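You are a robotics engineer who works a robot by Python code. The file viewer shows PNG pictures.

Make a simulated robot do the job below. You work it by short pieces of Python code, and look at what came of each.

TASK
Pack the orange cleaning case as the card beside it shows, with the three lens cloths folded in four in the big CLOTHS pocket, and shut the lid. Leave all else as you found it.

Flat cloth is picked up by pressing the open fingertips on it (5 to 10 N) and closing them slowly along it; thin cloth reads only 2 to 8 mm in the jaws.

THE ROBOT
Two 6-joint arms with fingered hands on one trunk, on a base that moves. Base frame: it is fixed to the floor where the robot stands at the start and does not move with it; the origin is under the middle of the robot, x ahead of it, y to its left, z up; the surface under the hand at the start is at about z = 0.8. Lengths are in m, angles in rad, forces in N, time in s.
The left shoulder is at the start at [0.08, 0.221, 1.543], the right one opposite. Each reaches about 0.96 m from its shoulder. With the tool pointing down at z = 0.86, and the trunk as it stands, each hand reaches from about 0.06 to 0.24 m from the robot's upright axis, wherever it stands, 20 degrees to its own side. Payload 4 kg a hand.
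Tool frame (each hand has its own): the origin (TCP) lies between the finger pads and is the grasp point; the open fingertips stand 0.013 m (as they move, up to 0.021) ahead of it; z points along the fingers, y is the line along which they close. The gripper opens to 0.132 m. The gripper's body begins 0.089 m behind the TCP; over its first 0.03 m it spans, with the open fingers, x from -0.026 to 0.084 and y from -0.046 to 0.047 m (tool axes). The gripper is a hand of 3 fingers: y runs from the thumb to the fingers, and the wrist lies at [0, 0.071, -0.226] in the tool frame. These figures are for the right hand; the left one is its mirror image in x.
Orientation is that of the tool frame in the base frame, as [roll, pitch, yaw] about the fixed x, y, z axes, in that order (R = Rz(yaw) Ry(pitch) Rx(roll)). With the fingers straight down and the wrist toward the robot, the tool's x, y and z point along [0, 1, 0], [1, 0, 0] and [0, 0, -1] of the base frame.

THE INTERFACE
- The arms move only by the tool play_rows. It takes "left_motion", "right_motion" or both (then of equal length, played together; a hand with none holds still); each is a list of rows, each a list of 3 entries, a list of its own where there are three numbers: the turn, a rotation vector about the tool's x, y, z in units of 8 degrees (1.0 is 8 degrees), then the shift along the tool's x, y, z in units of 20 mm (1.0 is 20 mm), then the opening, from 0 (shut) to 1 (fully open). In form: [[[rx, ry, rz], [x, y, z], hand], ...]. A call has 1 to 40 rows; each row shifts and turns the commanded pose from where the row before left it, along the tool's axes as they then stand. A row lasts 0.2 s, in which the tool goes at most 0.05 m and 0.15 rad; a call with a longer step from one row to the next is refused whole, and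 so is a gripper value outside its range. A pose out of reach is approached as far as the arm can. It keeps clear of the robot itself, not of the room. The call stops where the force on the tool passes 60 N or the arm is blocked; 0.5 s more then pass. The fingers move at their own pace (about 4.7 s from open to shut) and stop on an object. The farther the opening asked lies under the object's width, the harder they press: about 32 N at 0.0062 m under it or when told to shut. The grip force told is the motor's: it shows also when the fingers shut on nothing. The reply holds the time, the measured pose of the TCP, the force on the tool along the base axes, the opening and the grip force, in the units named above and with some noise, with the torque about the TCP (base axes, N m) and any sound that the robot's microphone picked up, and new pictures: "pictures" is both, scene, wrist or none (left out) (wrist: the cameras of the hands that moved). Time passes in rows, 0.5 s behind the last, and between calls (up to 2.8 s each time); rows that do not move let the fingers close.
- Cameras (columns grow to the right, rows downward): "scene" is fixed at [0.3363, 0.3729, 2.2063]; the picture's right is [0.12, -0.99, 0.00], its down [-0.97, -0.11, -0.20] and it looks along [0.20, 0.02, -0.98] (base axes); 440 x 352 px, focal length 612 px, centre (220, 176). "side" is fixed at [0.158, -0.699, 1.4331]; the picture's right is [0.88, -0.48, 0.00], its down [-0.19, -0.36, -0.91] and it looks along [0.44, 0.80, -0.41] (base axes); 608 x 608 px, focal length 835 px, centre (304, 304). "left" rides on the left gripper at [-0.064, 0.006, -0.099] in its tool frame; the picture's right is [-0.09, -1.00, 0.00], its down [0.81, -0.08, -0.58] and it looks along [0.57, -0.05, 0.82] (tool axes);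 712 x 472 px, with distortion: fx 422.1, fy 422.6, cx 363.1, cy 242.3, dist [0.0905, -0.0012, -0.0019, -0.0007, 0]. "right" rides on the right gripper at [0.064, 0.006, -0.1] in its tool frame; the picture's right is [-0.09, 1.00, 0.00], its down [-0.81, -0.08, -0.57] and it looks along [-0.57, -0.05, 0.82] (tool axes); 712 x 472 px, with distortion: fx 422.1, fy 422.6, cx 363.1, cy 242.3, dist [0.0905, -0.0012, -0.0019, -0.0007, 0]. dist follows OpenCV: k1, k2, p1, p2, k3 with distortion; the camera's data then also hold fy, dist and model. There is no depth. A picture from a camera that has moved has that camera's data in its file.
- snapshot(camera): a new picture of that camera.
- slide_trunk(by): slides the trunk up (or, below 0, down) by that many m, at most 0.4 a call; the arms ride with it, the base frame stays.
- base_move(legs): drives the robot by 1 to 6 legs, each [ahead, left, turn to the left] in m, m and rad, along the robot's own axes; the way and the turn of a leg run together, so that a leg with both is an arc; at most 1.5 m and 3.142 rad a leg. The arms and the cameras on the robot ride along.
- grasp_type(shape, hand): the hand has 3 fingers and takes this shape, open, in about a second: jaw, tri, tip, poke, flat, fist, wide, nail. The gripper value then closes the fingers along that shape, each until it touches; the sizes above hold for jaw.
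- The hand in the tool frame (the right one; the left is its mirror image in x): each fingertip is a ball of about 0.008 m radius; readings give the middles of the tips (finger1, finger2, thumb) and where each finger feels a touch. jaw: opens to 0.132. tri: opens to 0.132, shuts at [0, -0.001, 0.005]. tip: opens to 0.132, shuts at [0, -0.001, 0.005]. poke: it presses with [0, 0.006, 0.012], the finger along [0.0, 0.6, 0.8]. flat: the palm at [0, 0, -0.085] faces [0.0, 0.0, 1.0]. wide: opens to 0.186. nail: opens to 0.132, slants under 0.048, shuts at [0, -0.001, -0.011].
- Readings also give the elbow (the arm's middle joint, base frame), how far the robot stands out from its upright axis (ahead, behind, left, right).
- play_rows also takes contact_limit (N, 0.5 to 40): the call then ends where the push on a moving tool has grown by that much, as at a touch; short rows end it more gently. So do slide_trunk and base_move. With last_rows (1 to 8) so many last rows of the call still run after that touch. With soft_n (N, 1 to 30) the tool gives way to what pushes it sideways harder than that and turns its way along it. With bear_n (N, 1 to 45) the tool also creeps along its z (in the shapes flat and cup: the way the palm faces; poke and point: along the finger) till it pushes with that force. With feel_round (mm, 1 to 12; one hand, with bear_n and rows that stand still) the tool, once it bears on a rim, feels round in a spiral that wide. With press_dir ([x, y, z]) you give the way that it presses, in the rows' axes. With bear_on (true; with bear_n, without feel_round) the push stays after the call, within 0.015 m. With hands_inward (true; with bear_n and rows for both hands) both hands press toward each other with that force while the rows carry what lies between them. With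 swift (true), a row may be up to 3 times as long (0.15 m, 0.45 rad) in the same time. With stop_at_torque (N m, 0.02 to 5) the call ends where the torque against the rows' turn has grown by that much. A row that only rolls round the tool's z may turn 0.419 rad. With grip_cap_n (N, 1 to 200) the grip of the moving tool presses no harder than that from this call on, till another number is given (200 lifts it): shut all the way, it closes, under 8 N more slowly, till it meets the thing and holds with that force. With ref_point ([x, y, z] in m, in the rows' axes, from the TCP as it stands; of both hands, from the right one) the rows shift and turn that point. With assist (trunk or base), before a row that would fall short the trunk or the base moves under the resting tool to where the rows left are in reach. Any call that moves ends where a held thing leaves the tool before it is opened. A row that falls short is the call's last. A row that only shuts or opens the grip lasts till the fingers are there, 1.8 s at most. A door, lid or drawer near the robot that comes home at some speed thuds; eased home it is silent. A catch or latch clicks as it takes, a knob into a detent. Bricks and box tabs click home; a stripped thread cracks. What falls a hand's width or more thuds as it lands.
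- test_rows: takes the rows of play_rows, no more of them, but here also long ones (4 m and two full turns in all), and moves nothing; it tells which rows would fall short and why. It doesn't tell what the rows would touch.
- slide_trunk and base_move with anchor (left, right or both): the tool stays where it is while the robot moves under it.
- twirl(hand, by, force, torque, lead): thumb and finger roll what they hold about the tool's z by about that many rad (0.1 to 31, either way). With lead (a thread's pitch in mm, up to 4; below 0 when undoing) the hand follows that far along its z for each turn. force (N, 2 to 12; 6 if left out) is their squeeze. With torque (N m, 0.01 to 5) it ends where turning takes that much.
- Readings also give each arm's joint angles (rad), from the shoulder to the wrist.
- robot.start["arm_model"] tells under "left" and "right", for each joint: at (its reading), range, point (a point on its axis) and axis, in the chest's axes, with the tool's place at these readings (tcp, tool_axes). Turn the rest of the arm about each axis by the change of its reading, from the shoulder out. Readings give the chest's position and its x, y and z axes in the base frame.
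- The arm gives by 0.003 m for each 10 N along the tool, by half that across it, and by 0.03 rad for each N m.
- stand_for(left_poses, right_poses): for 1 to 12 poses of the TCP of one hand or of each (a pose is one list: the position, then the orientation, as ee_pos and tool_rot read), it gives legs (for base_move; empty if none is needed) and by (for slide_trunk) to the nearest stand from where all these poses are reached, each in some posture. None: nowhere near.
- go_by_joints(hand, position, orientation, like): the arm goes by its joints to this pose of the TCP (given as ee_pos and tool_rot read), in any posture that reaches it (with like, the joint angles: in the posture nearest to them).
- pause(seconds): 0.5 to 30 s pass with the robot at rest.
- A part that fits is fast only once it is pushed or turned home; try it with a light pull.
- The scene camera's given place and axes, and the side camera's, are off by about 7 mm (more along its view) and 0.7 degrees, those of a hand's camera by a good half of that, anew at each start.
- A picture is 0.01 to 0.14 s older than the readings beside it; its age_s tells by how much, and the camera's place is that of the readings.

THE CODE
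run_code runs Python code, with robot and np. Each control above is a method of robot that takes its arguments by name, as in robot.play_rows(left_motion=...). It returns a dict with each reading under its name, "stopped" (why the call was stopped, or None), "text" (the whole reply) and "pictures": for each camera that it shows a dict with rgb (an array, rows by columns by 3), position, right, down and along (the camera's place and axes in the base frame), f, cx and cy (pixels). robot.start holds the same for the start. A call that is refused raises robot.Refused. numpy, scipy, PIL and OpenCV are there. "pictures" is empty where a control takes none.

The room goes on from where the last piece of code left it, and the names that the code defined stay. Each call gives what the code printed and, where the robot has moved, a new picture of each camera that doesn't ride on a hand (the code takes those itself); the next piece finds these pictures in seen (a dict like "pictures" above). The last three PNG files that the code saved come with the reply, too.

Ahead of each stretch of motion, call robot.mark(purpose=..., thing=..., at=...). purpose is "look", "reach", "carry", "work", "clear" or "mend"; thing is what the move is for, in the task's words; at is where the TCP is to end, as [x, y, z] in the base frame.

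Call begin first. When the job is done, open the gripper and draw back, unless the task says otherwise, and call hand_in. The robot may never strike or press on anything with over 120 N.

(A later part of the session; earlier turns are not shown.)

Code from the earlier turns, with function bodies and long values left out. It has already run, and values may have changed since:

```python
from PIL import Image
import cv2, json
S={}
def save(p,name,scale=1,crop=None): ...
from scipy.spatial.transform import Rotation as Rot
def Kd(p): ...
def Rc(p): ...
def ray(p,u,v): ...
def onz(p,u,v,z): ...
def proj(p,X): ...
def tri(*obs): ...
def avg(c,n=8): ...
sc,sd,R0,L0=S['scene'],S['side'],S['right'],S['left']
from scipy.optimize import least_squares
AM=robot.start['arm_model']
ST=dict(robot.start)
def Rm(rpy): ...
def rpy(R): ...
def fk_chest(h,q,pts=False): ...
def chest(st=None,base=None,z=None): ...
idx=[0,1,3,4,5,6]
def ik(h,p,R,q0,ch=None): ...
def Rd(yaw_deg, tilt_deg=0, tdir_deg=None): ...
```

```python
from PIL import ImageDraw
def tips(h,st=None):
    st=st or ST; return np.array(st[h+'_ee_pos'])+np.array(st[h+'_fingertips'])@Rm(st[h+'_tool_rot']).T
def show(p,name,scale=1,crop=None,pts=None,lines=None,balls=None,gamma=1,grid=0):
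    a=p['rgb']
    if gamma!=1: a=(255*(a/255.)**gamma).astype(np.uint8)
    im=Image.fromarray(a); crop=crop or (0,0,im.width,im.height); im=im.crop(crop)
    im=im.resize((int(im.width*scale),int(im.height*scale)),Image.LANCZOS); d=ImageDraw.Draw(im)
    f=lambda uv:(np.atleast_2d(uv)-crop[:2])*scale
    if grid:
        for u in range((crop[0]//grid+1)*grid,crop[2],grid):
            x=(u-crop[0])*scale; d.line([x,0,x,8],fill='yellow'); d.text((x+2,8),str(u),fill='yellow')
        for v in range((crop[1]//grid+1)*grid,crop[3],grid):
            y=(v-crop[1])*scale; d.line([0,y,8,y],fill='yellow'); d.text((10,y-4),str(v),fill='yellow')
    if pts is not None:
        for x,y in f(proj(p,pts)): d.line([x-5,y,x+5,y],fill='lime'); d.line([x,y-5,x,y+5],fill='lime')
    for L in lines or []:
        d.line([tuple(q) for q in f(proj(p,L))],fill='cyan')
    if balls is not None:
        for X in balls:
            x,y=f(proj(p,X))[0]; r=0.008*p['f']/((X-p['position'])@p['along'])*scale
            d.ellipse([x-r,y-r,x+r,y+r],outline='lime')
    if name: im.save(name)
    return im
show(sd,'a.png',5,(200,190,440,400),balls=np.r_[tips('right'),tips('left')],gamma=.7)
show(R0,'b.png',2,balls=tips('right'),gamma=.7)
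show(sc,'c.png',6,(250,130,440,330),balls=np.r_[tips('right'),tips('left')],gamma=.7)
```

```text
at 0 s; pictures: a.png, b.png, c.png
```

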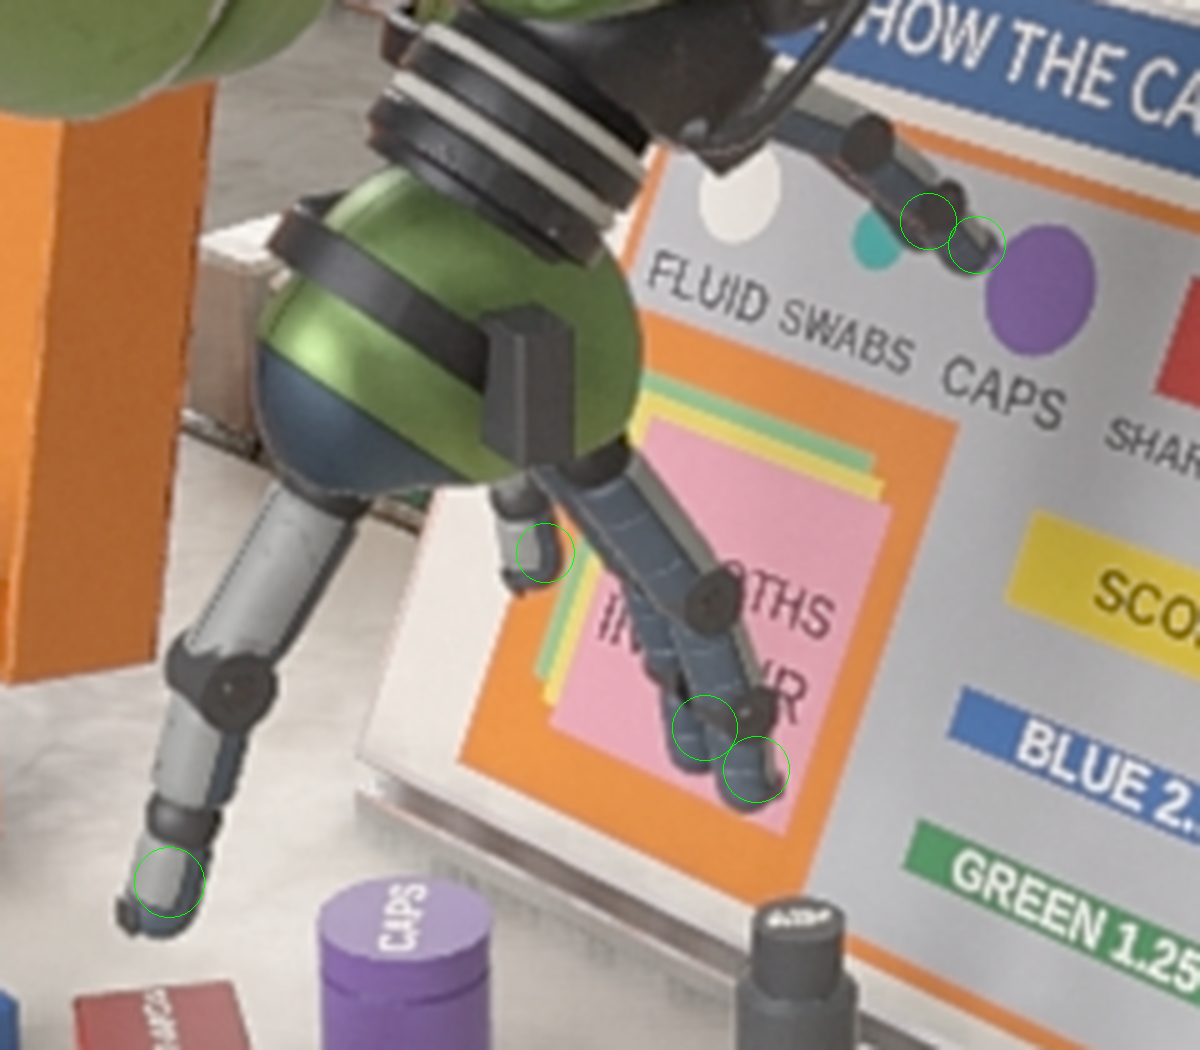

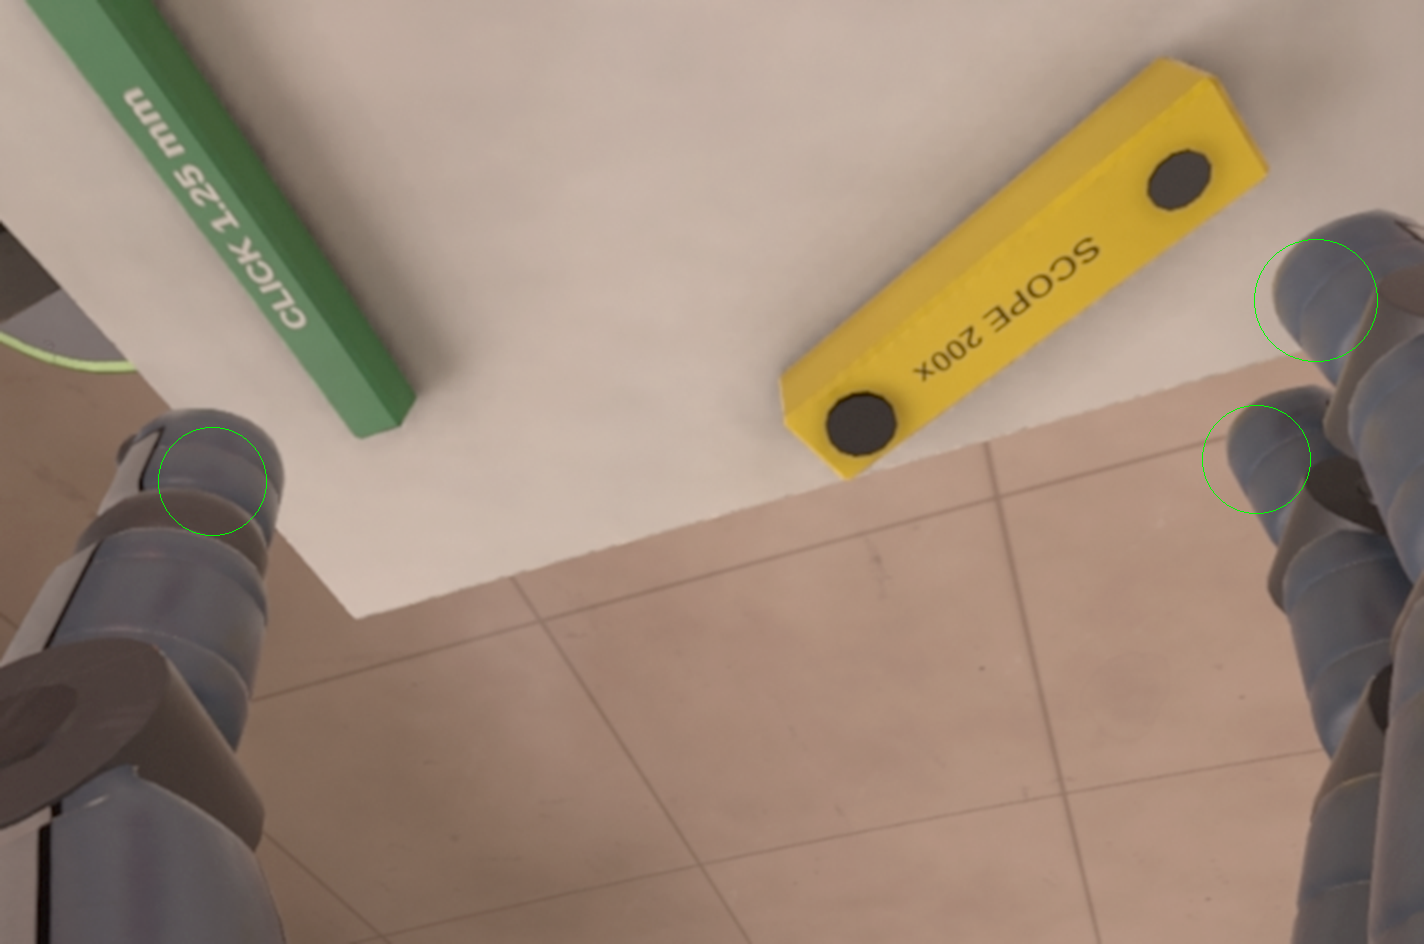

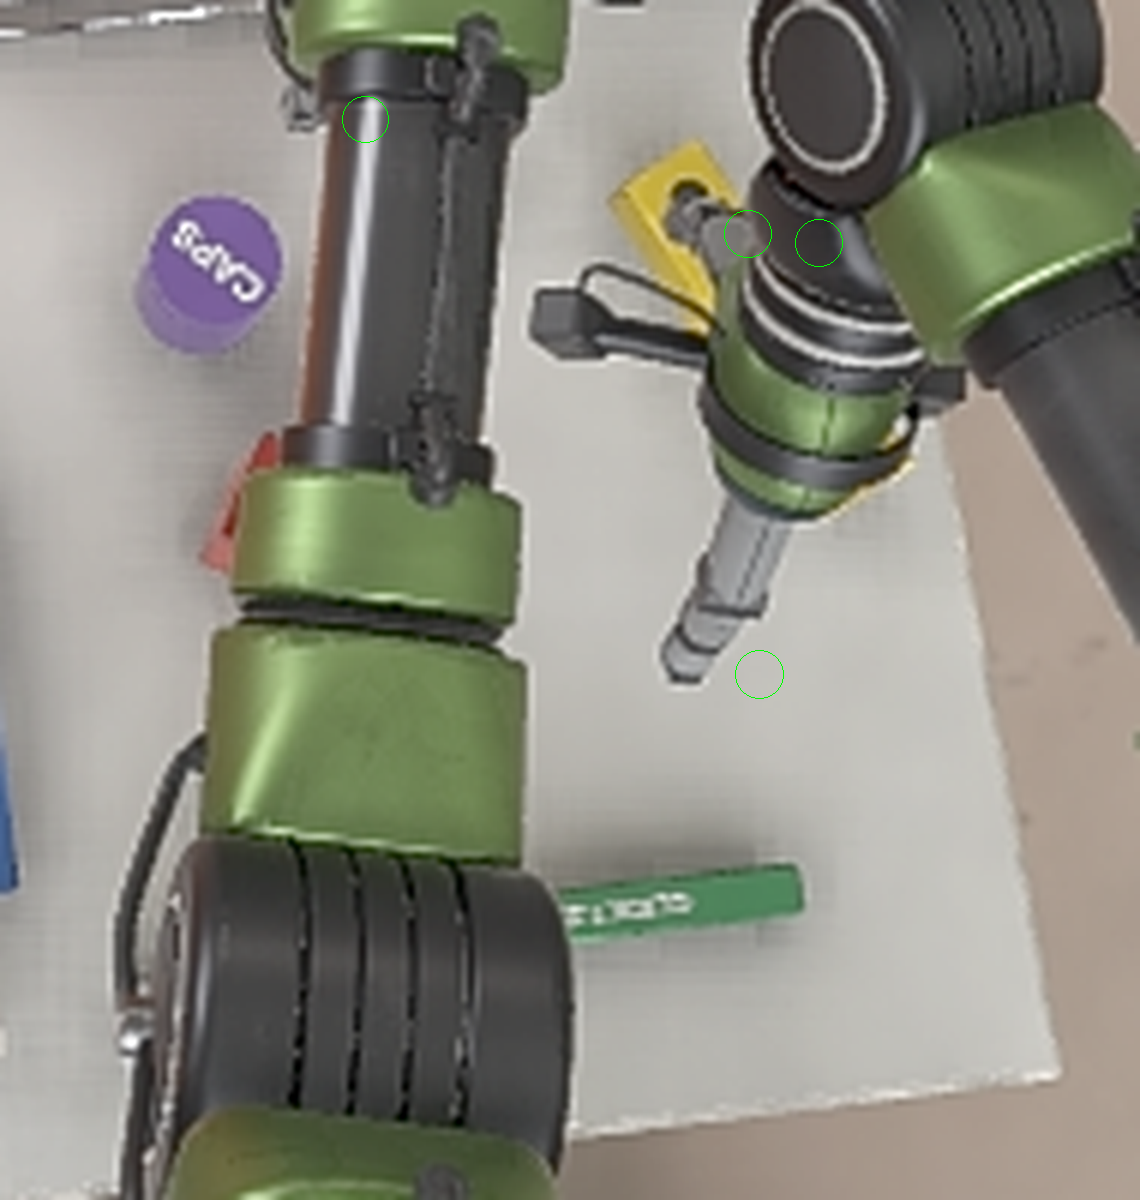

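```python
OBS=[]   # (cam name, raw picture, point name, u, v, sigma)
KNOWN={}
def add(cam,p,scale,org,d,s=1.):
    for n,(x,y) in d.items(): OBS.append((cam,p,n,org[0]+x/scale,org[1]+y/scale,s))
for h in ['left','right']:
    for i,X in enumerate(tips(h)): KNOWN[f'{h[0]}t{i}_0']=X
add('side',sd,5,(200,190),dict(rt2_0=(160,902),rt1_0=(750,780),rt0_0=(695,742),lt2_0=(530,565),lt0_0=(968,250)),1.)
add('side',sd,5,(200,190),dict(pTL=(650,415),pTR=(890,508),pBR=(785,835),pBL=(550,722),oTR=(960,425),oBL=(458,762),wc=(740,193),yTL=(1035,510),yBL=(1005,602),bTL=(962,686),bBL=(947,738),gTL=(918,820),gBL=(903,866),rBL=(1155,390),pc=(1040,290),capstop=(405,920)),.6)
add('scene',sc,6,(250,130),dict(rt2_0=(685,660),rt0_0=(688,215)),1.)
add('scene',sc,6,(250,130),dict(capstop=(216,260),tc=(1060,1078),g1=(803,910),g2=(797,866),s4=(697,142),s3=(622,186)),.6)
add('scene',sc,3,(0,0),dict(pTL=(718,268),pTR=(858,253),pBR=(851,348),pBL=(718,363),oBL=(676,389),wc=(723,189),tcir=(809,181),rBL=(969,182),pc=(900,171),cardTR=(1230,35),FR=(617,943),BR=(575,541),BL=(18,605),hF=(91,657),hA=(518,607),hS=(191,644),hC=(297,633),swabtop=(733,910)),.7)
add('side',sd,5,(0,170),dict(FR=(122,1130),BR=(993,808),BL=(353,477),hF=(318,557),hA=(800,835),hS=(418,615),hC=(530,680),swabtop=(284,1108)),.6)
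add('side',sd,2.2,(0,0),dict(cardTR=(1231,490)),.8)
add('side',sd,3.2,(20,330),dict(d1=(1068,514),d2=(1162,360),g1=(622,708),g2=(660,685),s1=(1006,541),s2=(1095,559),s3=(1136,335),s4=(1217,351)),.6)
add('right',R0,2,(0,0),dict(d1=(861,424),d2=(1179,179),g1=(360,438),g2=(399,426),s1=(785,421),s2=(848,480),s3=(1214,76),s4=(1269,169),tc=(357,618)),1.)
add('right',R0,2,(0,0),dict(rt2_0=(226,467),rt0_0=(1337,283),rt1_0=(1283,447)),4.)
add('left',L0,1.5,(0,0),dict(pBL=(643,416),pTL=(468,511),pTR=(419,286),pBR=(635,212),oTR=(321,274),oBL=(679,448),tcir=(226,470),wc=(282,603),yTL=(337,147),yBL=(423,131),bTL=(495,126),bBL=(532,119),gTL=(587,105),gBL=(619,99),rBL=(130,62)),1.)
CAL={c:np.zeros(6) for c in ['scene','side','left','right']}
def corr(p,cam,x=None):
    x=CAL[cam] if x is None else x
    q=dict(p); R=Rc(p); q['position']=np.array(p['position'])+R@x[:3]; R=R@Rot.from_rotvec(x[3:]).as_matrix()
    q['right'],q['down'],q['along']=R.T; return q
PTS={}
def bundle(verbose=True,extra=None):
    cams=list(CAL); names=sorted({o[2] for o in OBS if o[2] not in KNOWN and sum(k[2]==o[2] for k in OBS)>1})
    ob=[o for o in OBS if o[2] in names or o[2] in KNOWN]
    X0=[tri(*[(corr(o[1],o[0]),o[3],o[4]) for o in ob if o[2]==n])[0] for n in names]
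    groups={}
    for o in ob: groups.setdefault(id(o[1]),[]).append(o)
    def f(x,det=False):
        P=dict(KNOWN); P.update({n:x[24+3*i:27+3*i] for i,n in enumerate(names)}); r=[];D=[]
        for g in groups.values():
            c=g[0][0]; q=corr(g[0][1],c,x[6*cams.index(c):6*cams.index(c)+6])
            e=proj(q,[P[o[2]] for o in g])-np.array([o[3:5] for o in g])
            r.append((e/np.array([[o[5]] for o in g])).ravel()); D+=[(c,o[2],ee) for o,ee in zip(g,e) if np.abs(ee).max()>2*o[5]]
        for i,c in enumerate(cams):
            s=np.array([.006,.006,.01,.012,.012,.012])*(1 if i<2 else .5); r.append(x[6*i:6*i+6]/s)
        if extra: r.append(extra(P))
        return (P,D) if det else np.concatenate(r)
    r=least_squares(f,np.r_[np.concatenate([CAL[c] for c in cams]),np.ravel(X0)],loss='soft_l1',f_scale=2,x_scale=.003)
    for i,c in enumerate(cams): CAL[c]=r.x[6*i:6*i+6]
    P,D=f(r.x,True); PTS.update(P)
    if verbose: print(CAL); print('outliers',D)
bundle()
for n in ['FR','BR','BL','hF','hS','hC','hA','swabtop','capstop','d1','d2','s1','s2','s3','s4','g1','g2','tc','cardTR']: print(n,PTS[n])
```

```text
{'scene': array([ 0.0001,  0.0014, -0.0111, -0.0038,  0.0146, -0.0103]), 'side': array([ 0.0024, -0.0014,  0.0047,  0.0023,  0.0004,  0.0119]), 'left': array([ 0.    , -0.0016, -0.0007,  0.003 ,  0.0023, -0.0024]), 'right': array([-0.0016,  0.0014,  0.0026,  0.0006, -0.0033,  0.0015])}
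outliers []
FR [0.3015 0.3769 0.8533]
BR [0.5895 0.4465 0.8541]
BL [0.4884 0.853  0.8518]
hF [0.4586 0.7938 0.8451]
hS [0.4771 0.722  0.844 ]
hC [0.4956 0.6448 0.8437]
hA [0.5364 0.483  0.8419]
swabtop [0.3326 0.2986 0.8904]
capstop [0.6301 0.2368 0.865 ]
d1 [ 0.5962 -0.0138  0.8378]
d2 [0.6838 0.0559 0.8362]
s1 [ 0.5707 -0.0124  0.8342]
s2 [ 0.592  -0.0384  0.8354]
s3 [0.6876 0.0804 0.8333]
s4 [0.7088 0.0541 0.833 ]
g1 [ 0.4184 -0.013   0.8222]
g2 [ 0.4341 -0.0092  0.8227]
tc [ 0.3705 -0.1208  0.7987]
cardTR [0.9402 0.0467 1.0911]
at 0 s; pictures: none, as the robot has not moved
```

```python
SD=corr(sd,'side'); SC=corr(sc,'scene')
def sb(x,y): return 20+x/3.2,330+y/3.2
ZT=0.80
def cyl(name,xl,xr,ybot,top):
    # base: left/right silhouette x, lowest y; top centre pixel
    f=onz(SD,*sb((xl+xr)/2,ybot),ZT); d=np.linalg.norm(f-SD['position']); dep=(f-SD['position'])@SD['along']
    r=(xr-xl)/3.2/2*dep/SD['f']*0.985
    w=f-SD['position']; w[2]=0; w/=np.linalg.norm(w); c=f+w*r
    o,v=ray(SD,*sb(*top)); s=((c-o)[:2]@v[:2])/(v[:2]@v[:2]); T=o+s*v
    print(name,c,'diam',round(2*r,4),'top',T)
cyl('swabs',108,168,391,(118,198)); cyl('fluid',169,272,491,(198,273)); cyl('caps',783,892,289,(835,139)); cyl('air',1045,1121,339,(1087,139))
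a,b=onz(SD,*sb(641,389),ZT),onz(SD,*sb(744,377),ZT); print('red base',a,b,np.linalg.norm(a-b))
o,v=ray(SD,*sb(633,238)); s=((a-o)[:2]@v[:2])/(v[:2]@v[:2]); zr=(o+s*v)[2]; print('red top z',zr)
Q=np.array([onz(SD,*sb(*q),zr) for q in [(633,238),(739,228),(723,179),(623,189)]]); print(Q,Q.mean(0),np.linalg.norm(Q-np.roll(Q,1,0),axis=1))
for n,qs,z in [('green',[(622,708),(660,685),(408,482),(367,501)],.821),('blue',[(264,300),(286,317),(589,193),(567,178)],.821)]:
    Q=np.array([onz(SD,*sb(*q),z) for q in qs]); print(n,Q,Q.mean(0),np.linalg.norm(Q-np.roll(Q,1,0),axis=1))
print('green bottom',onz(SD,*sb(622,749),ZT),'scope bottom',onz(SD,*sb(1095,634),ZT))
print('blue scene',[onz(SC,x/3,y/3,.821) for x,y in [(709,630),(733,627),(759,835),(734,838)]])
def s4(x,y,z): return onz(SC,x/4,70+y/4,z)
FR,BR,BL=[PTS[k] for k in ['FR','BR','BL']]; FL=s4(50,1071,.853); print('FL',FL)
for a,b in [(FR,BR),(FL,BL),(BR,BL),(FR,FL)]: d=b-a; print(np.degrees(np.arctan2(d[1],d[0])),np.linalg.norm(d))
TH=np.radians(13.8); U=np.array([np.cos(TH),np.sin(TH),0]); V=np.array([-np.sin(TH),np.cos(TH),0])
def uv(X): X=np.array(X); return np.stack([X@U,X@V,X[...,2]],-1)
def W(u,v,z): return u*U+v*V+np.array([0,0,z])
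for n,qs,z in [('scope',[(461,690),(732,658),(735,722),(465,757)],.828),('blue',[(462,816),(753,781),(756,820),(464,856)],.828),('green',[(471,912),(763,876),(766,915),(473,951)],.828),('shards',[(503,511),(585,502),(590,581),(508,590)],.843),('cloth',[(66,703),(384,668),(411,1012),(80,1045)],.815),('lid',[(0,263),(731,185),(718,69)],1.13)]:
    print(n,uv(np.array([s4(*q,z) for q in qs])))
print(uv(np.array([PTS[k] for k in ['FR','BR','BL','hF','hS','hC','hA','tc']])))
```

```text
swabs [0.3304 0.3071 0.8   ] diam 0.0249 top [0.3339 0.3065 0.8857]
fluid [0.3433 0.2277 0.8   ] diam 0.0402 top [0.3461 0.2271 0.8882]
caps [0.632 0.242 0.8  ] diam 0.0479 top [0.6325 0.2417 0.8629]
air [0.7033 0.1454 0.8   ] diam 0.0323 top [0.7034 0.1454 0.8891]
red base [0.5132 0.1912 0.8   ] [0.5547 0.1779 0.8   ] 0.04356976850529637
red top z 0.8730935378552912
[[0.5137 0.1911 0.8731]
 [0.5548 0.1768 0.8731]
 [0.5665 0.2172 0.8731]
 [0.5261 0.2304 0.8731]] [0.5402 0.2039 0.8731] [0.0413 0.0435 0.042  0.0425]
green [[ 0.419  -0.012   0.821 ]
 [ 0.435  -0.0076  0.821 ]
 [ 0.3981  0.1479  0.821 ]
 [ 0.3805  0.1439  0.821 ]] [0.4082 0.068  0.821 ] [0.1606 0.0166 0.1598 0.0181]
blue [[0.3876 0.3047 0.821 ]
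 [0.3918 0.2867 0.821 ]
 [0.5449 0.3211 0.821 ]
 [0.5414 0.3393 0.821 ]] [0.4664 0.3129 0.821 ] [0.1576 0.0185 0.1568 0.0185]
green bottom [ 0.4195 -0.0079  0.8   ] scope bottom [ 0.5939 -0.0365  0.8   ]
blue scene [array([0.5398, 0.3371, 0.821 ]), array([0.5444, 0.3191, 0.821 ]), array([0.3903, 0.2816, 0.821 ]), array([0.3858, 0.3   , 0.821 ])]
FL [0.2    0.7823 0.853 ]
13.57433480042157 0.2962421524157405
13.78011035369767 0.29697586747662796
103.95790602923914 0.4189222886975808
104.0590269235485 0.4178552339467647
scope [[0.5615 0.48   0.828 ]
 [0.5619 0.3262 0.828 ]
 [0.5257 0.3283 0.828 ]
 [0.5238 0.4809 0.828 ]]
blue [[0.4914 0.4853 0.828 ]
 [0.4918 0.3218 0.828 ]
 [0.4701 0.3224 0.828 ]
 [0.4693 0.486  0.828 ]]
green [[0.4383 0.4848 0.828 ]
 [0.4389 0.3219 0.828 ]
 [0.4176 0.3225 0.828 ]
 [0.4171 0.4855 0.828 ]]
shards [[0.6582 0.4458 0.843 ]
 [0.658  0.3992 0.843 ]
 [0.6127 0.4006 0.843 ]
 [0.6129 0.4469 0.843 ]]
cloth [[0.5815 0.7046 0.815 ]
 [0.5805 0.5243 0.815 ]
 [0.3882 0.5243 0.815 ]
 [0.3919 0.7069 0.815 ]]
lid [[0.7471 0.629  1.13  ]
 [0.7465 0.2941 1.13  ]
 [0.8031 0.2942 1.13  ]]
[[ 0.3827  0.2941  0.8533]
 [ 0.6789  0.293   0.8541]
 [ 0.6778  0.7119  0.8518]
 [ 0.6347  0.6615  0.8451]
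 [ 0.6356  0.5874  0.844 ]
 [ 0.635   0.508   0.8437]
 [ 0.6362  0.3411  0.8419]
 [ 0.331  -0.2057  0.7987]]
at 0 s; pictures: none, as the robot has not moved
```

```python
def guess(h,p,R,ch):
    c,A=ch; pc=A.T@(np.array(p)-c); Rl=A.T@R; m=AM[h]
    w=pc+Rl@[0,.071,-.226]-np.array(m['point'][1]); a=np.arctan2(w[1],w[0]); sg=1 if h=='left' else -1
    yaw=np.arctan2(Rl[1,1],Rl[0,1])-a; yaw=(yaw+np.pi)%(2*np.pi)-np.pi
    return np.array([sg*a,.3,0,1.3,-0.5*np.sin(yaw),-1.4,yaw])
print([ik(h,[0.55,0.221 if h=='left' else -.221,.86],Rd(90),ST[h+'_joint angles'])[0] for h in ['left','right']])
def reach(h,p,R,ch):
    best=None
    for s5 in [1,-1]:
      for s7 in [1,-1]:
        g=guess(h,p,R,ch); g[4]*=s5; g[6]*=s7
        q,e,mg=ik(h,p,R,g,ch)
        if e<1e-3 and q[5]<0 and q[3]>0 and abs(q[4])<1.7 and abs(q[6])<3.15: return q,min(mg,q[3]-.25)
    return None,-1
def Ru(yaw,tilt=0,tdir=None): return Rd(yaw+np.degrees(TH),tilt,None if tdir is None else tdir+np.degrees(TH))
jobs={'scope':[((.6265,-.132,.828),(114.6,-65.4)),((.543,.404,.84),(0,180))],
'green':[((.413,-.031,.815),(0,180)),((.428,.404,.83),(0,180))],
'blue':[((.527,.193,.815),(90,-90)),((.4805,.404,.83),(0,180))],
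'air':[((.718,-.027,.86),(90,-90,180,135,-135)),((.6355,.341,.87),(90,-90,180,135,-135))],
'shards':[((.573,.069,.86),(-32,58,-122,148)),((.6355,.423,.87),(90,-90,180))],
'caps':[((.671,.082,.85),(90,-90,180,135,-135)),((.6355,.508,.87),(90,-90,180,135,-135))],
'swabs':[((.395,.219,.865),(0,90,-90,180)),((.6355,.587,.87),(90,-90,180,135,-135))],
'fluid':[((.389,.139,.86),(0,90,-90,180)),((.6355,.6615,.87),(90,-90,180,135,-135))]}
import time
t0=time.time()
for bv,zc in [(.22,1.40)]:
    b=W(0,bv,0); ch=chest(base=(b[0],b[1],TH),z=zc)
    for n,J in jobs.items():
        for h in ['left','right']:
            print(n,h,[{y:round(reach(h,W(*p),Ru(y),ch)[1],2) for y in ys} for p,ys in J])
print(time.time()-t0)
```

```text
[array([ 0.1498,  0.3075,  0.    ,  1.0435,  0.691 , -1.4974,  1.3157]), array([-0.1493,  0.3076,  0.    ,  1.0433, -0.6912, -1.4971, -1.3159])]
scope left [{114.6: -1, -65.4: -1}, {0: np.float64(-0.33), 180: np.float64(-0.04)}]
scope right [{114.6: np.float64(0.73), -65.4: np.float64(0.13)}, {0: -1, 180: np.float64(0.78)}]
green left [{0: np.float64(0.07), 180: np.float64(0.76)}, {0: np.float64(-0.44), 180: np.float64(0.0)}]
green right [{0: np.float64(-0.4), 180: np.float64(-0.01)}, {0: np.float64(0.01), 180: np.float64(0.72)}]
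blue left [{90: np.float64(0.61), -90: np.float64(0.08)}, {0: np.float64(-0.39), 180: np.float64(-0.02)}]
blue right [{90: np.float64(0.08), -90: np.float64(0.53)}, {0: np.float64(0.15), 180: np.float64(0.8)}]
air left [{90: -1, -90: -1, 180: -1, 135: -1, -135: -1}, {90: np.float64(0.38), -90: np.float64(0.2), 180: np.float64(0.08), 135: np.float64(0.58), -135: np.float64(0.61)}]
air right [{90: np.float64(0.15), -90: -1, 180: np.float64(-0.09), 135: np.float64(0.7), -135: np.float64(0.67)}, {90: -1, -90: np.float64(0.51), 180: np.float64(0.59), 135: np.float64(0.26), -135: np.float64(0.18)}]
shards left [{-32: -1, 58: np.float64(0.47), -122: np.float64(0.38), 148: np.float64(-0.03)}, {90: np.float64(0.29), -90: np.float64(0.26), 180: np.float64(-0.1)}]
shards right [{-32: np.float64(-0.2), 58: np.float64(-0.14), -122: np.float64(0.6), 148: np.float64(0.66)}, {90: -1, -90: -1, 180: np.float64(0.18)}]
caps left [{90: -1, -90: -1, 180: np.float64(0.24), 135: np.float64(0.26), -135: -1}, {90: np.float64(0.22), -90: np.float64(0.34), 180: np.float64(0.01), 135: np.float64(0.63), -135: np.float64(0.64)}]
caps right [{90: np.float64(0.35), -90: np.float64(0.47), 180: np.float64(0.05), 135: np.float64(0.73), -135: np.float64(0.67)}, {90: -1, -90: -1, 180: -1, 135: -1, -135: -1}]
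swabs left [{0: np.float64(-0.39), 90: np.float64(0.47), -90: np.float64(-0.24), 180: np.float64(0.57)}, {90: np.float64(0.19), -90: np.float64(0.44), 180: np.float64(0.18), 135: np.float64(0.58), -135: np.float64(0.5)}]
swabs right [{0: np.float64(-0.39), 90: np.float64(-0.24), -90: np.float64(0.47), 180: np.float64(0.57)}, {90: -1, -90: -1, 180: -1, 135: -1, -135: -1}]
fluid left [{0: np.float64(-0.27), 90: np.float64(0.59), -90: np.float64(-0.26), 180: np.float64(0.61)}, {90: np.float64(0.21), -90: np.float64(0.55), 180: np.float64(0.34), 135: np.float64(0.56), -135: np.float64(0.37)}]
fluid right [{0: np.float64(-0.47), 90: np.float64(-0.16), -90: np.float64(0.35), 180: np.float64(0.4)}, {90: -1, -90: -1, 180: -1, 135: -1, -135: -1}]
2.8658459186553955
at 0 s; pictures: none, as the robot has not moved
```

```python
for zc in [1.543,1.49,1.44]:
    ch=chest(z=zc); print(zc)
    for n,J in jobs.items():
        print(' ',n,[{y:round(float(reach('left',W(*p),Ru(y),ch)[1]),2) for y in ys} for p,ys in J])
for q in [[.25,-.35,0,1.6,0,-1.3,0],[.25,-.3,0,1.6,0,-1.6,0],[.3,-.4,0,1.7,0,-1.5,0]]:
    a,b,P=fk_chest('right',q,True); c,A=chest(); print(a+c,rpy(b),P[3]+c,P[5]+c,proj(SD,[a+c,P[5]+c]))
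```

```text
1.543
  scope [{114.6: -1.0, -65.4: -1.0}, {0: 0.24, 180: 0.65}]
  green [{0: 0.15, 180: 0.98}, {0: 0.09, 180: 0.87}]
  blue [{90: 0.55, -90: 0.55}, {0: 0.13, 180: 0.76}]
  air [{90: -1.0, -90: -1.0, 180: -1.0, 135: -1.0, -135: -1.0}, {90: 0.33, -90: 0.65, 180: 0.33, 135: 0.74, -135: 0.66}]
  shards [{-32: 0.1, 58: 0.36, -122: 0.66, 148: 0.33}, {90: -1.0, -90: 0.52, 180: 0.57}]
  caps [{90: 0.2, -90: -1.0, 180: 0.25, 135: 0.64, -135: 0.48}, {90: -1.0, -90: 0.18, 180: 0.47, 135: -1.0, -135: 0.3}]
  swabs [{0: -0.15, 90: 0.32, -90: 0.42, 180: 0.05}, {90: -1.0, -90: -1.0, 180: -1.0, 135: -1.0, -135: -1.0}]
  fluid [{0: -0.13, 90: 0.51, -90: 0.26, 180: 0.3}, {90: -1.0, -90: -1.0, 180: -1.0, 135: -1.0, -135: -1.0}]
1.49
  scope [{114.6: 0.54, -65.4: -1.0}, {0: -0.01, 180: 0.55}]
  green [{0: -0.02, 180: 0.87}, {0: -0.08, 180: 0.77}]
  blue [{90: 0.42, -90: 0.41}, {0: -0.05, 180: 0.66}]
  air [{90: -1.0, -90: -1.0, 180: 0.47, 135: 0.51, -135: -1.0}, {90: 0.29, -90: 0.58, 180: 0.27, 135: 0.71, -135: 0.57}]
  shards [{-32: -0.11, 58: 0.21, -122: 0.53, 148: 0.27}, {90: 0.33, -90: 0.7, 180: 0.47}]
  caps [{90: 0.62, -90: 0.38, 180: 0.19, 135: 0.71, -135: 0.77}, {90: -1.0, -90: 0.6, 180: 0.67, 135: 0.41, -135: 0.22}]
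  swabs [{0: -0.3, 90: 0.2, -90: 0.31, 180: 0.02}, {90: -1.0, -90: 0.18, 180: 0.38, 135: -1.0, -135: 0.08}]
  fluid [{0: -0.28, 90: 0.4, -90: 0.13, 180: 0.25}, {90: -1.0, -90: -1.0, 180: -1.0, 135: -1.0, -135: -1.0}]
1.44
  scope [{114.6: 0.66, -65.4: -1.0}, {0: -0.17, 180: 0.49}]
  green [{0: -0.16, 180: 0.76}, {0: -0.22, 180: 0.69}]
  blue [{90: 0.3, -90: 0.3}, {0: -0.2, 180: 0.59}]
  air [{90: 0.41, -90: -1.0, 180: 0.39, 135: 0.47, -135: 0.46}, {90: 0.16, -90: 0.46, 180: 0.23, 135: 0.59, -135: 0.5}]
  shards [{-32: -0.27, 58: 0.09, -122: 0.41, 148: 0.23}, {90: 0.16, -90: 0.58, 180: 0.41}]
  caps [{90: 0.5, -90: 0.3, 180: 0.15, 135: 0.62, -135: 0.71}, {90: -0.04, -90: 0.72, 180: 0.59, 135: 0.55, -135: 0.18}]
  swabs [{0: -0.45, 90: 0.08, -90: 0.19, 180: 0.01}, {90: -1.0, -90: 0.55, 180: 0.65, 135: -0.04, -135: 0.05}]
  fluid [{0: -0.42, 90: 0.29, -90: 0.02, 180: 0.21}, {90: -1.0, -90: -1.0, 180: -1.0, 135: -1.0, -135: -0.07}]
[ 0.3727 -0.2943  0.8125] [ 2.4902 -0.0017  1.3209] [-0.0087 -0.1975  1.1776] [ 0.2946 -0.2748  1.0347] [[301.2843 787.2424]
 [180.3377 589.4184]]
[ 0.3414 -0.2863  0.8112] [ 2.7402 -0.0017  1.3209] [ 0.0091 -0.202   1.1735] [ 0.3189 -0.281   1.0464] [[261.5068 798.218 ]
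 [216.8113 568.8068]]
[ 0.3251 -0.2953  0.8238] [ 2.6403 -0.0019  1.2709] [-0.0248 -0.1877  1.1827] [ 0.2807 -0.282   1.0556] [[247.0965 806.5074]
 [161.7693 578.8215]]
at 0 s; pictures: none, as the robot has not moved
```

```python
from scipy.spatial.transform import Slerp
from scipy.ndimage import gaussian_filter1d
OPEN={'left':1.,'right':1.}
def pose(h): return np.array(ST[h+'_ee_pos']),Rm(ST[h+'_tool_rot'])
def upd(r,quiet=False):
    global LAST
    LAST=r
    for k,v in r.items():
        if k not in('pictures','text'): ST[k]=v
    if not quiet:
        print('t',r.get('t'),'stopped:',r.get('stopped'))
        for h in ['left','right']:
            if h+'_ee_pos' in r:
                p,R=pose(h); print(' ',h,'xyz',p,'uv',uv(p),'yaw %.1f'%(np.degrees(np.arctan2(R[1,1],R[0,1])-TH)),'z',R[:,2].round(3),'F',r[h+'_contact_force'],'w',r[h+'_gripper_width'],'g',r[h+'_gripper_force'])
        known=('t:','left_','right_','trunk travel','robot x','stands out','chest ')
        for l in r['text'].split('\n'):
            if not l.startswith(known) or 'touch' in l or 'mean' in l: print('  |',l)
    return r
def dense(p0,R0,wps,v,w,rnd):
    P=[p0];Q=[Rot.from_matrix(R0)];T=[0.]
    for wp in wps:
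        p,R=np.array(wp[0],float),Rot.from_matrix(wp[1]); vv=wp[2] if len(wp)>2 else v
        T.append(T[-1]+max(np.linalg.norm(p-P[-1])/vv,(R*Q[-1].inv()).magnitude()/w,1e-3)); P.append(p);Q.append(R)
    pad=2*rnd; t=np.arange(-pad,T[-1]+pad+.05,.05); tc=np.clip(t,0,T[-1])
    X=np.stack([np.interp(tc,T,np.array(P)[:,i]) for i in range(3)],1)
    q=Slerp(T,Rot.concatenate(Q))(tc).as_quat()
    for i in range(1,len(q)):
        if q[i]@q[i-1]<0: q[i]*=-1
    if rnd>0:
        X=gaussian_filter1d(X,rnd/.05,axis=0,mode='nearest',truncate=2); q=gaussian_filter1d(q,rnd/.05,axis=0,mode='nearest',truncate=2)
    return X,q,t[-1]-t[0]
def plan(h,wps,v=.04,w=.13,rnd=.6,n=None,start=None,lead=0,tail=0):
    p0,R0=start or pose(h); X,q,dur=dense(p0,R0,wps,v,w,rnd)
    m=(n-lead-tail) if n else int(np.ceil(dur)); s=np.linspace(0,len(X)-1,m+1); i=np.arange(len(X))
    Ps=np.stack([np.interp(s,i,X[:,k]) for k in range(3)],1); Rs=Rot.from_quat(np.stack([np.interp(s,i,q[:,k]) for k in range(4)],1)).as_matrix()
    L=[(p0,R0)]*lead+list(zip(Ps,Rs)); return L+[L[-1]]*tail
def torows(L,op):
    n=len(L)-1; op=np.full(n,op) if np.isscalar(op) else op; rows=[]
    for (p,R),(p2,R2),o in zip(L[:-1],L[1:],op):
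        rows.append([(np.degrees(Rot.from_matrix(R.T@R2).as_rotvec())/8).tolist(),(R.T@(p2-p)/.02).tolist(),float(np.clip(o,0,1))])
    return rows
def sim(h,L,ch=None,q=None):
    q=np.array(ST[h+'_joint angles']) if q is None else q; out=[];Ps=[]; c,A=ch or chest()
    for p,R in L:
        q,e,mg=ik(h,p,R,q,(c,A)); out.append((e,mg,q[3])); Ps.append(fk_chest(h,q,True)[2]@A.T+c)
    out=np.array(out); print(h,'rows',len(L)-1,'maxerr %.4f minmargin %.2f at %d min elbow %.2f'%(out[:,0].max(),out[:,1].min(),out[:,1].argmin(),out[:,2].min()),'q',q.round(2)); return np.array(Ps),q
def armgap(La,Pa,Lb,Pb):
    def pts(L,P,i):
        k=[P[i][1],P[i][3],P[i][5],P[i][6],L[i][0]-L[i][1][:,2]*.1,L[i][0]]
        return np.concatenate([np.linspace(a,b,8) for a,b in zip(k[:-1],k[1:])])
    return np.array([np.linalg.norm(pts(La,Pa,i)[:,None]-pts(Lb,Pb,i)[None],axis=2).min() for i in range(len(La))]).round(3)
def play(left=None,right=None,test=False,quiet=False,**kw):
    a={}
    for h,x in (('left',left),('right',right)):
        if x is not None:
            L,op=x if isinstance(x,tuple) else (x,OPEN[h]); a[h+'_motion']=torows(L,op)
    if test: print(robot.test_rows(**a)['text']); return
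    n=len(next(iter(a.values())))
    for i in range(0,n,40):
        r=robot.play_rows(**{k:v[i:i+40] for k,v in a.items()},**kw)
        for k,v in a.items(): OPEN[k[:-7]]=v[min(i+39,n-1)][2]
        upd(r,quiet or (i+40<n and not r['stopped']))
        if r['stopped']: break
    return r
def mark(purpose,thing,at): robot.mark(purpose=purpose,thing=thing,at=[round(float(x),4) for x in at])
REST=(np.array([.25,-.26,.96]),Rd(-8,35))
LR=plan('right',[([.45,-.12,.99],Rd(-8,15)),REST],n=19,tail=3)
gh=W(.413,-.031,.915)
LL=plan('left',[([.62,.20,1.0],Rd(8,12)),(gh,Ru(0))],n=19,lead=3)
Pa,_=sim('left',LL);Pb,_=sim('right',LR);print(armgap(LL,Pa,LR,Pb))
play((LL,.45),LR,test=True)
```

```text
left rows 19 maxerr 0.0000 minmargin -0.21 at 13 min elbow 0.95 q [-0.33  0.11  0.    1.48  0.43 -2.15  0.7 ]
right rows 19 maxerr 0.0000 minmargin -0.24 at 6 min elbow 0.55 q [ 0.29 -0.77  0.    2.27 -0.01 -1.58 -0.15]
[0.149 0.152 0.171 0.2   0.231 0.259 0.286 0.313 0.335 0.35  0.363 0.376 0.391 0.408 0.423 0.416 0.395 0.376 0.366 0.365]
left hand would fall short: row 7, 8, 9, 10, 11, 12, 14, 15, 16, 17, 18 (row 7: joint 5 at its end (1 is at the shoulder); short by 0.011 m and 0.035 rad; no clear posture reaches the last pose from here; it does with the base 0.2 m ahead and 0.0 to the left; it does with the tool turned by [0.07, -0.262, 0.0] rad about the base axes; with assist the robot looks for a place from which the rows are in reach)
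right hand would fall short: row 1, 2, 3, 4, 5, 6, 7, 8, 9, 10, 11, 12, 13, 14, 15, 16 (row 1: joint 5 at its end (1 is at the shoulder); short by 0.004 m and 0.0 rad; no clear posture reaches the last pose from here; it does with the base 0.1 m ahead and 0.0 to the left; it does with the tool turned by [0.035, 0.262, 0.0] rad about the base axes; with assist the robot looks for a place from which the rows are in reach)
left fingertips at the last pose, as now bent (base frame): [[0.482, 0.074, 0.911], [0.476, 0.097, 0.911], [0.334, 0.05, 0.912]]
right fingertips at the last pose, as now bent (base frame): [[0.313, -0.258, 0.999], [0.31, -0.282, 0.999], [0.19, -0.253, 0.914]]
at 0 s; pictures: scene, side
```

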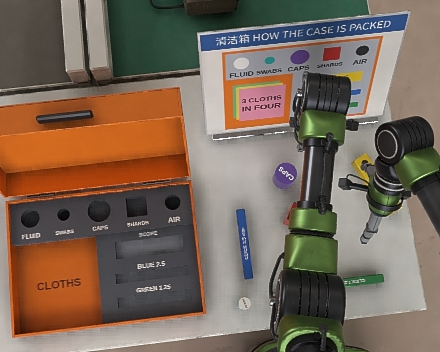

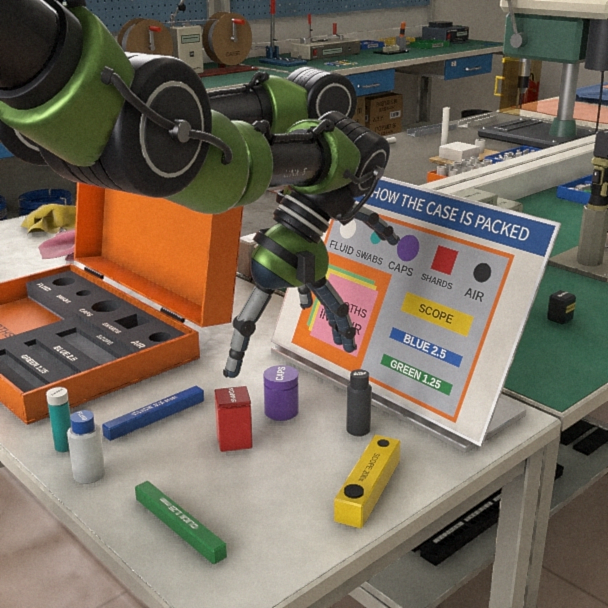

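```python
LR=plan('right',[([.53,.02,.98],Rd(-5,17)),([.42,-.14,.975],Rd(-12,32)),(REST[0],Rd(-12,38))],n=19,tail=3)
gh=W(.39,-.031,.92)
LL=plan('left',[([.62,.20,.99],Rd(8,27)),(gh,Ru(0,18))],n=19,lead=3)
Pa,_=sim('left',LL);Pb,_=sim('right',LR);print(armgap(LL,Pa,LR,Pb))
print(np.array([np.r_[p,(p+R@[0,-.075,.012])] for p,R in LL[8:]]))
play((LL,.45),LR,test=True)
```

```text
left rows 19 maxerr 0.0000 minmargin -0.00 at 12 min elbow 0.95 q [-0.48 -0.1   0.    1.76  0.27 -1.94  0.78]
right rows 19 maxerr 0.0000 minmargin -0.06 at 3 min elbow 0.55 q [ 0.24 -0.81  0.    2.27 -0.   -1.5  -0.03]
[0.149 0.152 0.167 0.188 0.211 0.236 0.258 0.281 0.303 0.323 0.338 0.352 0.368 0.384 0.396 0.391 0.37  0.349 0.339 0.337]
[[0.6277 0.1998 0.9911 0.5669 0.1921 0.9464]
 [0.6007 0.1882 0.9841 0.5394 0.1791 0.9402]
 [0.575  0.1736 0.9765 0.5131 0.1636 0.9337]
 [0.5494 0.1586 0.9689 0.4869 0.1478 0.9271]
 [0.5238 0.1436 0.9612 0.4607 0.132  0.9205]
 [0.4982 0.1286 0.9535 0.4346 0.1161 0.914 ]
 [0.4726 0.1136 0.9459 0.4085 0.1003 0.9074]
 [0.447  0.0986 0.9382 0.3824 0.0845 0.9009]
 [0.4215 0.0837 0.9306 0.3564 0.0687 0.8944]
 [0.3993 0.0706 0.9239 0.3338 0.0549 0.8888]
 [0.388  0.064  0.9206 0.3224 0.0479 0.8859]
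 [0.3861 0.0629 0.92   0.3205 0.0468 0.8854]]
right hand would fall short: row 2, 3, 4, 5, 6, 7, 8, 9, 10, 11, 12, 13, 14, 15, 16 (row 2: joint 5 at its end (1 is at the shoulder); short by 0.016 m and 0.07 rad; no clear posture reaches the last pose from here; it does with the base 0.1 m ahead and 0.0 to the left; it does with the tool turned by [0.052, 0.262, 0.0] rad about the base axes; with assist the robot looks for a place from which the rows are in reach)
left fingertips at the last pose, as now bent (base frame): [[0.457, 0.068, 0.939], [0.452, 0.091, 0.939], [0.317, 0.045, 0.894]]
right fingertips at the last pose, as now bent (base frame): [[0.311, -0.263, 1.002], [0.306, -0.286, 1.002], [0.193, -0.25, 0.911]]
at 0 s; pictures: scene, side
```

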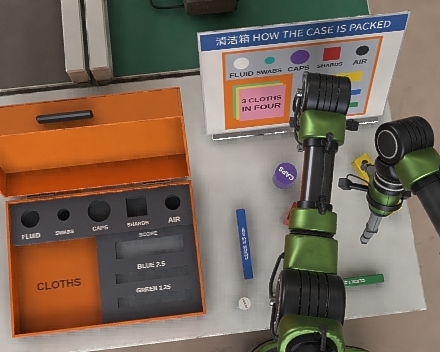

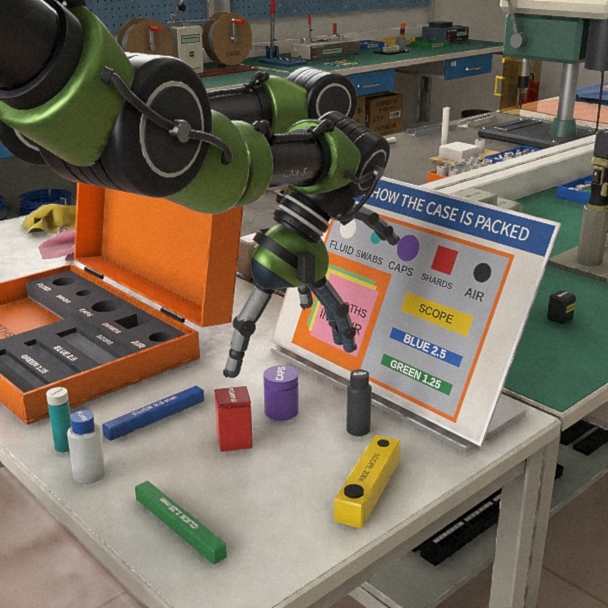

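```python
LR=plan('right',[([.565,.055,.985],Rd(-3,14)),([.52,-.01,.98],Rd(-5,26)),([.42,-.14,.975],Rd(-12,38)),(REST[0],Rd(-12,38))],n=21,tail=4)
LL=plan('left',[([.62,.20,.99],Rd(8,31)),([.5,.125,.955],Rd(12,28)),(gh,Ru(0,19))],n=21,lead=4)
Pa,_=sim('left',LL);Pb,_=sim('right',LR);print(armgap(LL,Pa,LR,Pb))
t=robot.test_rows(left_motion=torows(LL,.45),right_motion=torows(LR,1.))['text']; print(t)
def pic(c,n=4):
    return avg(c,n)
if 'fall short' not in t:
    mark('reach','green 1.25 click cleaner',gh)
    play((LL,.45),LR)
    P1=pic('left'); show(corr(P1,'left'),'a.png',2,balls=tips('left'),pts=[W(.413,-.031,.821)],gamma=.8)
    sc1=pic('scene'); show(sc1,'b.png',5,(220,120,440,352))
```

```text
left rows 21 maxerr 0.0000 minmargin 0.07 at 17 min elbow 0.95 q [-0.49 -0.11  0.    1.77  0.26 -1.92  0.79]
right rows 21 maxerr 0.0000 minmargin -0.02 at 2 min elbow 0.55 q [ 0.24 -0.81  0.    2.27 -0.   -1.5  -0.03]
[0.149 0.15  0.157 0.168 0.19  0.217 0.241 0.262 0.283 0.303 0.322 0.337 0.352 0.368 0.384 0.4   0.401 0.383 0.362 0.345 0.337 0.336]
right hand would fall short: row 2, 3, 4, 5, 6, 7, 8, 9, 10, 11, 12, 13, 14, 15, 16, 17 (row 2: joint 5 at its end (1 is at the shoulder); short by 0.007 m and 0.07 rad; no clear posture reaches the last pose from here; it does with the base 0.1 m ahead and 0.0 to the left; it does with the tool turned by [0.052, 0.262, 0.0] rad about the base axes; with assist the robot looks for a place from which the rows are in reach)
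left fingertips at the last pose, as now bent (base frame): [[0.457, 0.068, 0.94], [0.451, 0.091, 0.94], [0.317, 0.046, 0.893]]
right fingertips at the last pose, as now bent (base frame): [[0.311, -0.263, 1.002], [0.306, -0.286, 1.002], [0.193, -0.25, 0.911]]
at 0 s; pictures: scene, side
```

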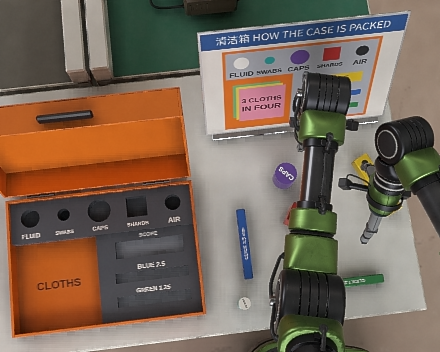

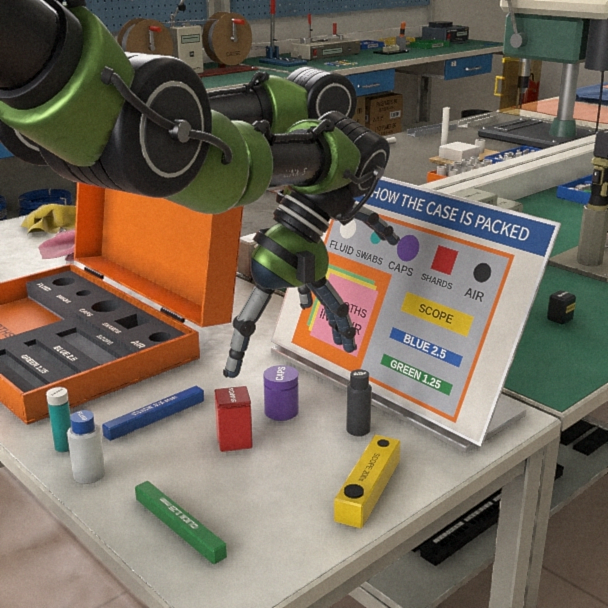

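```python
def planj(h,qs,n,lead=0,tail=0,ch=None):
    c,A=ch or chest(); q0=np.array(ST[h+'_joint angles']); p0,R0=pose(h)
    a,b=fk_chest(h,q0); dp=p0-(A@a+c); dR=R0@(A@b).T
    Q=np.array([q0]+list(qs)); wps=[]
    for qa,qb in zip(Q[:-1],Q[1:]):
        for s in np.linspace(0,1,9)[1:]:
            a,b=fk_chest(h,qa+(qb-qa)*s); wps.append((A@a+c+dp,dR@A@b))
    return plan(h,wps,n=n,lead=lead,tail=tail)
LR=planj('right',[[-.25,.35,0,1.1,.2,-1.72,.33],[.24,-.81,0,2.27,0,-1.5,0]],21,tail=3)
Pb,_=sim('right',LR);print(armgap(LL,Pa,LR,Pb)); print(np.array([p for p,R in LR[::2]]))
t=robot.test_rows(left_motion=torows(LL,.45),right_motion=torows(LR,1.))['text']; print(t)
if 'fall short' not in t and min(p[2] for p,R in LR)>.925:
    mark('reach','green 1.25 click cleaner',gh)
    play((LL,.45),LR)
    P1=pic('left'); show(corr(P1,'left'),'a.png',2,balls=tips('left'),pts=[W(.413,-.031,.821)],gamma=.8)
    sc1=pic('scene'); show(sc1,'b.png',5,(220,120,440,352))
```

```text
right rows 21 maxerr 0.0000 minmargin 0.02 at 0 min elbow 0.55 q [ 0.22 -0.8   0.    2.26 -0.   -1.5   0.02]
[0.149 0.154 0.179 0.215 0.255 0.296 0.33  0.353 0.372 0.388 0.399 0.406 0.409 0.41  0.409 0.405 0.397 0.383 0.364 0.346 0.338 0.337]
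[[ 0.5627  0.0767  0.9867]
 [ 0.5714  0.0544  0.9659]
 [ 0.5858 -0.0072  0.9201]
 [ 0.5805 -0.0761  0.8863]
 [ 0.534  -0.1337  0.8633]
 [ 0.4729 -0.1824  0.8554]
 [ 0.4047 -0.2199  0.8651]
 [ 0.3357 -0.245   0.893 ]
 [ 0.2727 -0.2583  0.9369]
 [ 0.2504 -0.2614  0.9567]
 [ 0.2504 -0.2614  0.9567]]
right hand would fall short: row 18 (row 18: the arm would meet the robot's body; short by 0.004 m and 0.0 rad; no clear posture reaches the last pose from here; it does with the base 0.1 m ahead and 0.0 to the left; it does with the tool turned by [0.07, 0.262, 0.0] rad about the base axes; with assist the robot looks for a place from which the rows are in reach)
left fingertips at the last pose, as now bent (base frame): [[0.457, 0.068, 0.94], [0.451, 0.091, 0.94], [0.317, 0.046, 0.893]]
right fingertips at the last pose, as now bent (base frame): [[0.312, -0.266, 0.998], [0.306, -0.289, 0.998], [0.193, -0.249, 0.908]]
at 0 s; pictures: scene, side
```

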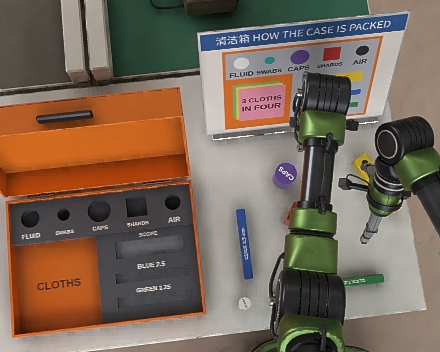

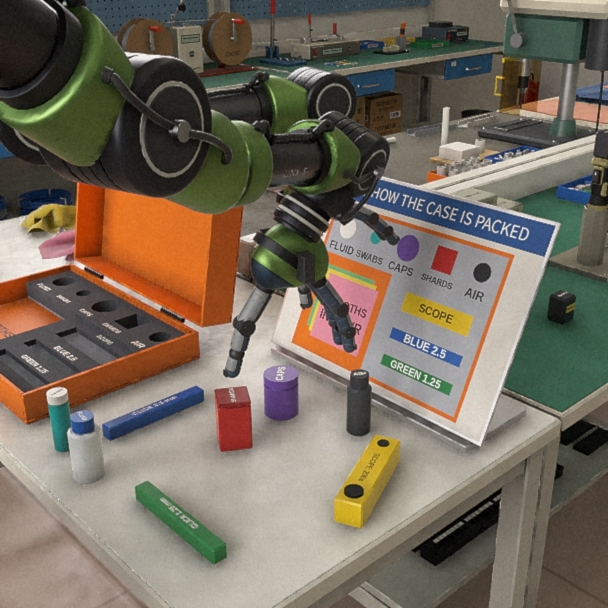

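```python
LR=planj('right',[[-.3,.45,0,1.17,.22,-1.86,.36],[0,-.1,0,1.85,.08,-1.72,.12],[.17,-.68,0,2.2,0,-1.52,0]],21,tail=3)
Pb,_=sim('right',LR);print(armgap(LL,Pa,LR,Pb)); print(np.array([p for p,R in LR[::2]]))
t=robot.test_rows(left_motion=torows(LL,.45),right_motion=torows(LR,1.))['text']; print(t)
if 'fall short' not in t and min(p[2] for p,R in LR)>.91:
    mark('reach','green 1.25 click cleaner',gh)
    play((LL,.45),LR)
    P1=pic('left'); show(corr(P1,'left'),'a.png',2,balls=tips('left'),pts=[W(.413,-.031,.821)],gamma=.8)
    sc1=pic('scene'); show(sc1,'b.png',5,(220,120,440,352))
```

```text
right rows 21 maxerr 0.0000 minmargin 0.02 at 0 min elbow 0.55 q [ 0.16 -0.67  0.    2.19 -0.   -1.52  0.01]
[0.149 0.153 0.177 0.216 0.256 0.287 0.316 0.34  0.362 0.382 0.394 0.398 0.395 0.392 0.386 0.381 0.374 0.362 0.344 0.328 0.321 0.32 ]
[[ 0.5627  0.0767  0.9867]
 [ 0.579   0.0569  0.9772]
 [ 0.6133 -0.0047  0.9638]
 [ 0.6113 -0.0744  0.956 ]
 [ 0.5799 -0.1412  0.9531]
 [ 0.5355 -0.1985  0.9646]
 [ 0.4731 -0.2296  0.9564]
 [ 0.4017 -0.2467  0.9458]
 [ 0.3294 -0.2564  0.9477]
 [ 0.304  -0.2584  0.951 ]
 [ 0.304  -0.2584  0.951 ]]
every row is in reach
left fingertips at the last pose, as now bent (base frame): [[0.457, 0.068, 0.94], [0.451, 0.091, 0.94], [0.317, 0.046, 0.893]]
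right fingertips at the last pose, as now bent (base frame): [[0.364, -0.258, 0.995], [0.359, -0.282, 0.995], [0.248, -0.251, 0.901]]
t 4.7 stopped: None
  left xyz [0.3852 0.0619 0.9209] uv [ 0.3888 -0.0318  0.9209] yaw 0.1 z [ 0.316  0.08  -0.946] F [0.3, 0.5, 0.0] w 0.0595 g 0.0
  right xyz [ 0.3025 -0.2599  0.9515] uv [ 0.2318 -0.3246  0.9515] yaw -23.6 z [ 0.633 -0.106 -0.767] F [-0.6, -0.3, -1.3] w 0.1319 g 0.1
  | left joints allow a turn about the tool's z of: [0.175, -2.094]
  | right joints allow a turn about the tool's z of: [0.0, -2.967]
at 5 s; pictures: scene, side, a.png, b.png
```

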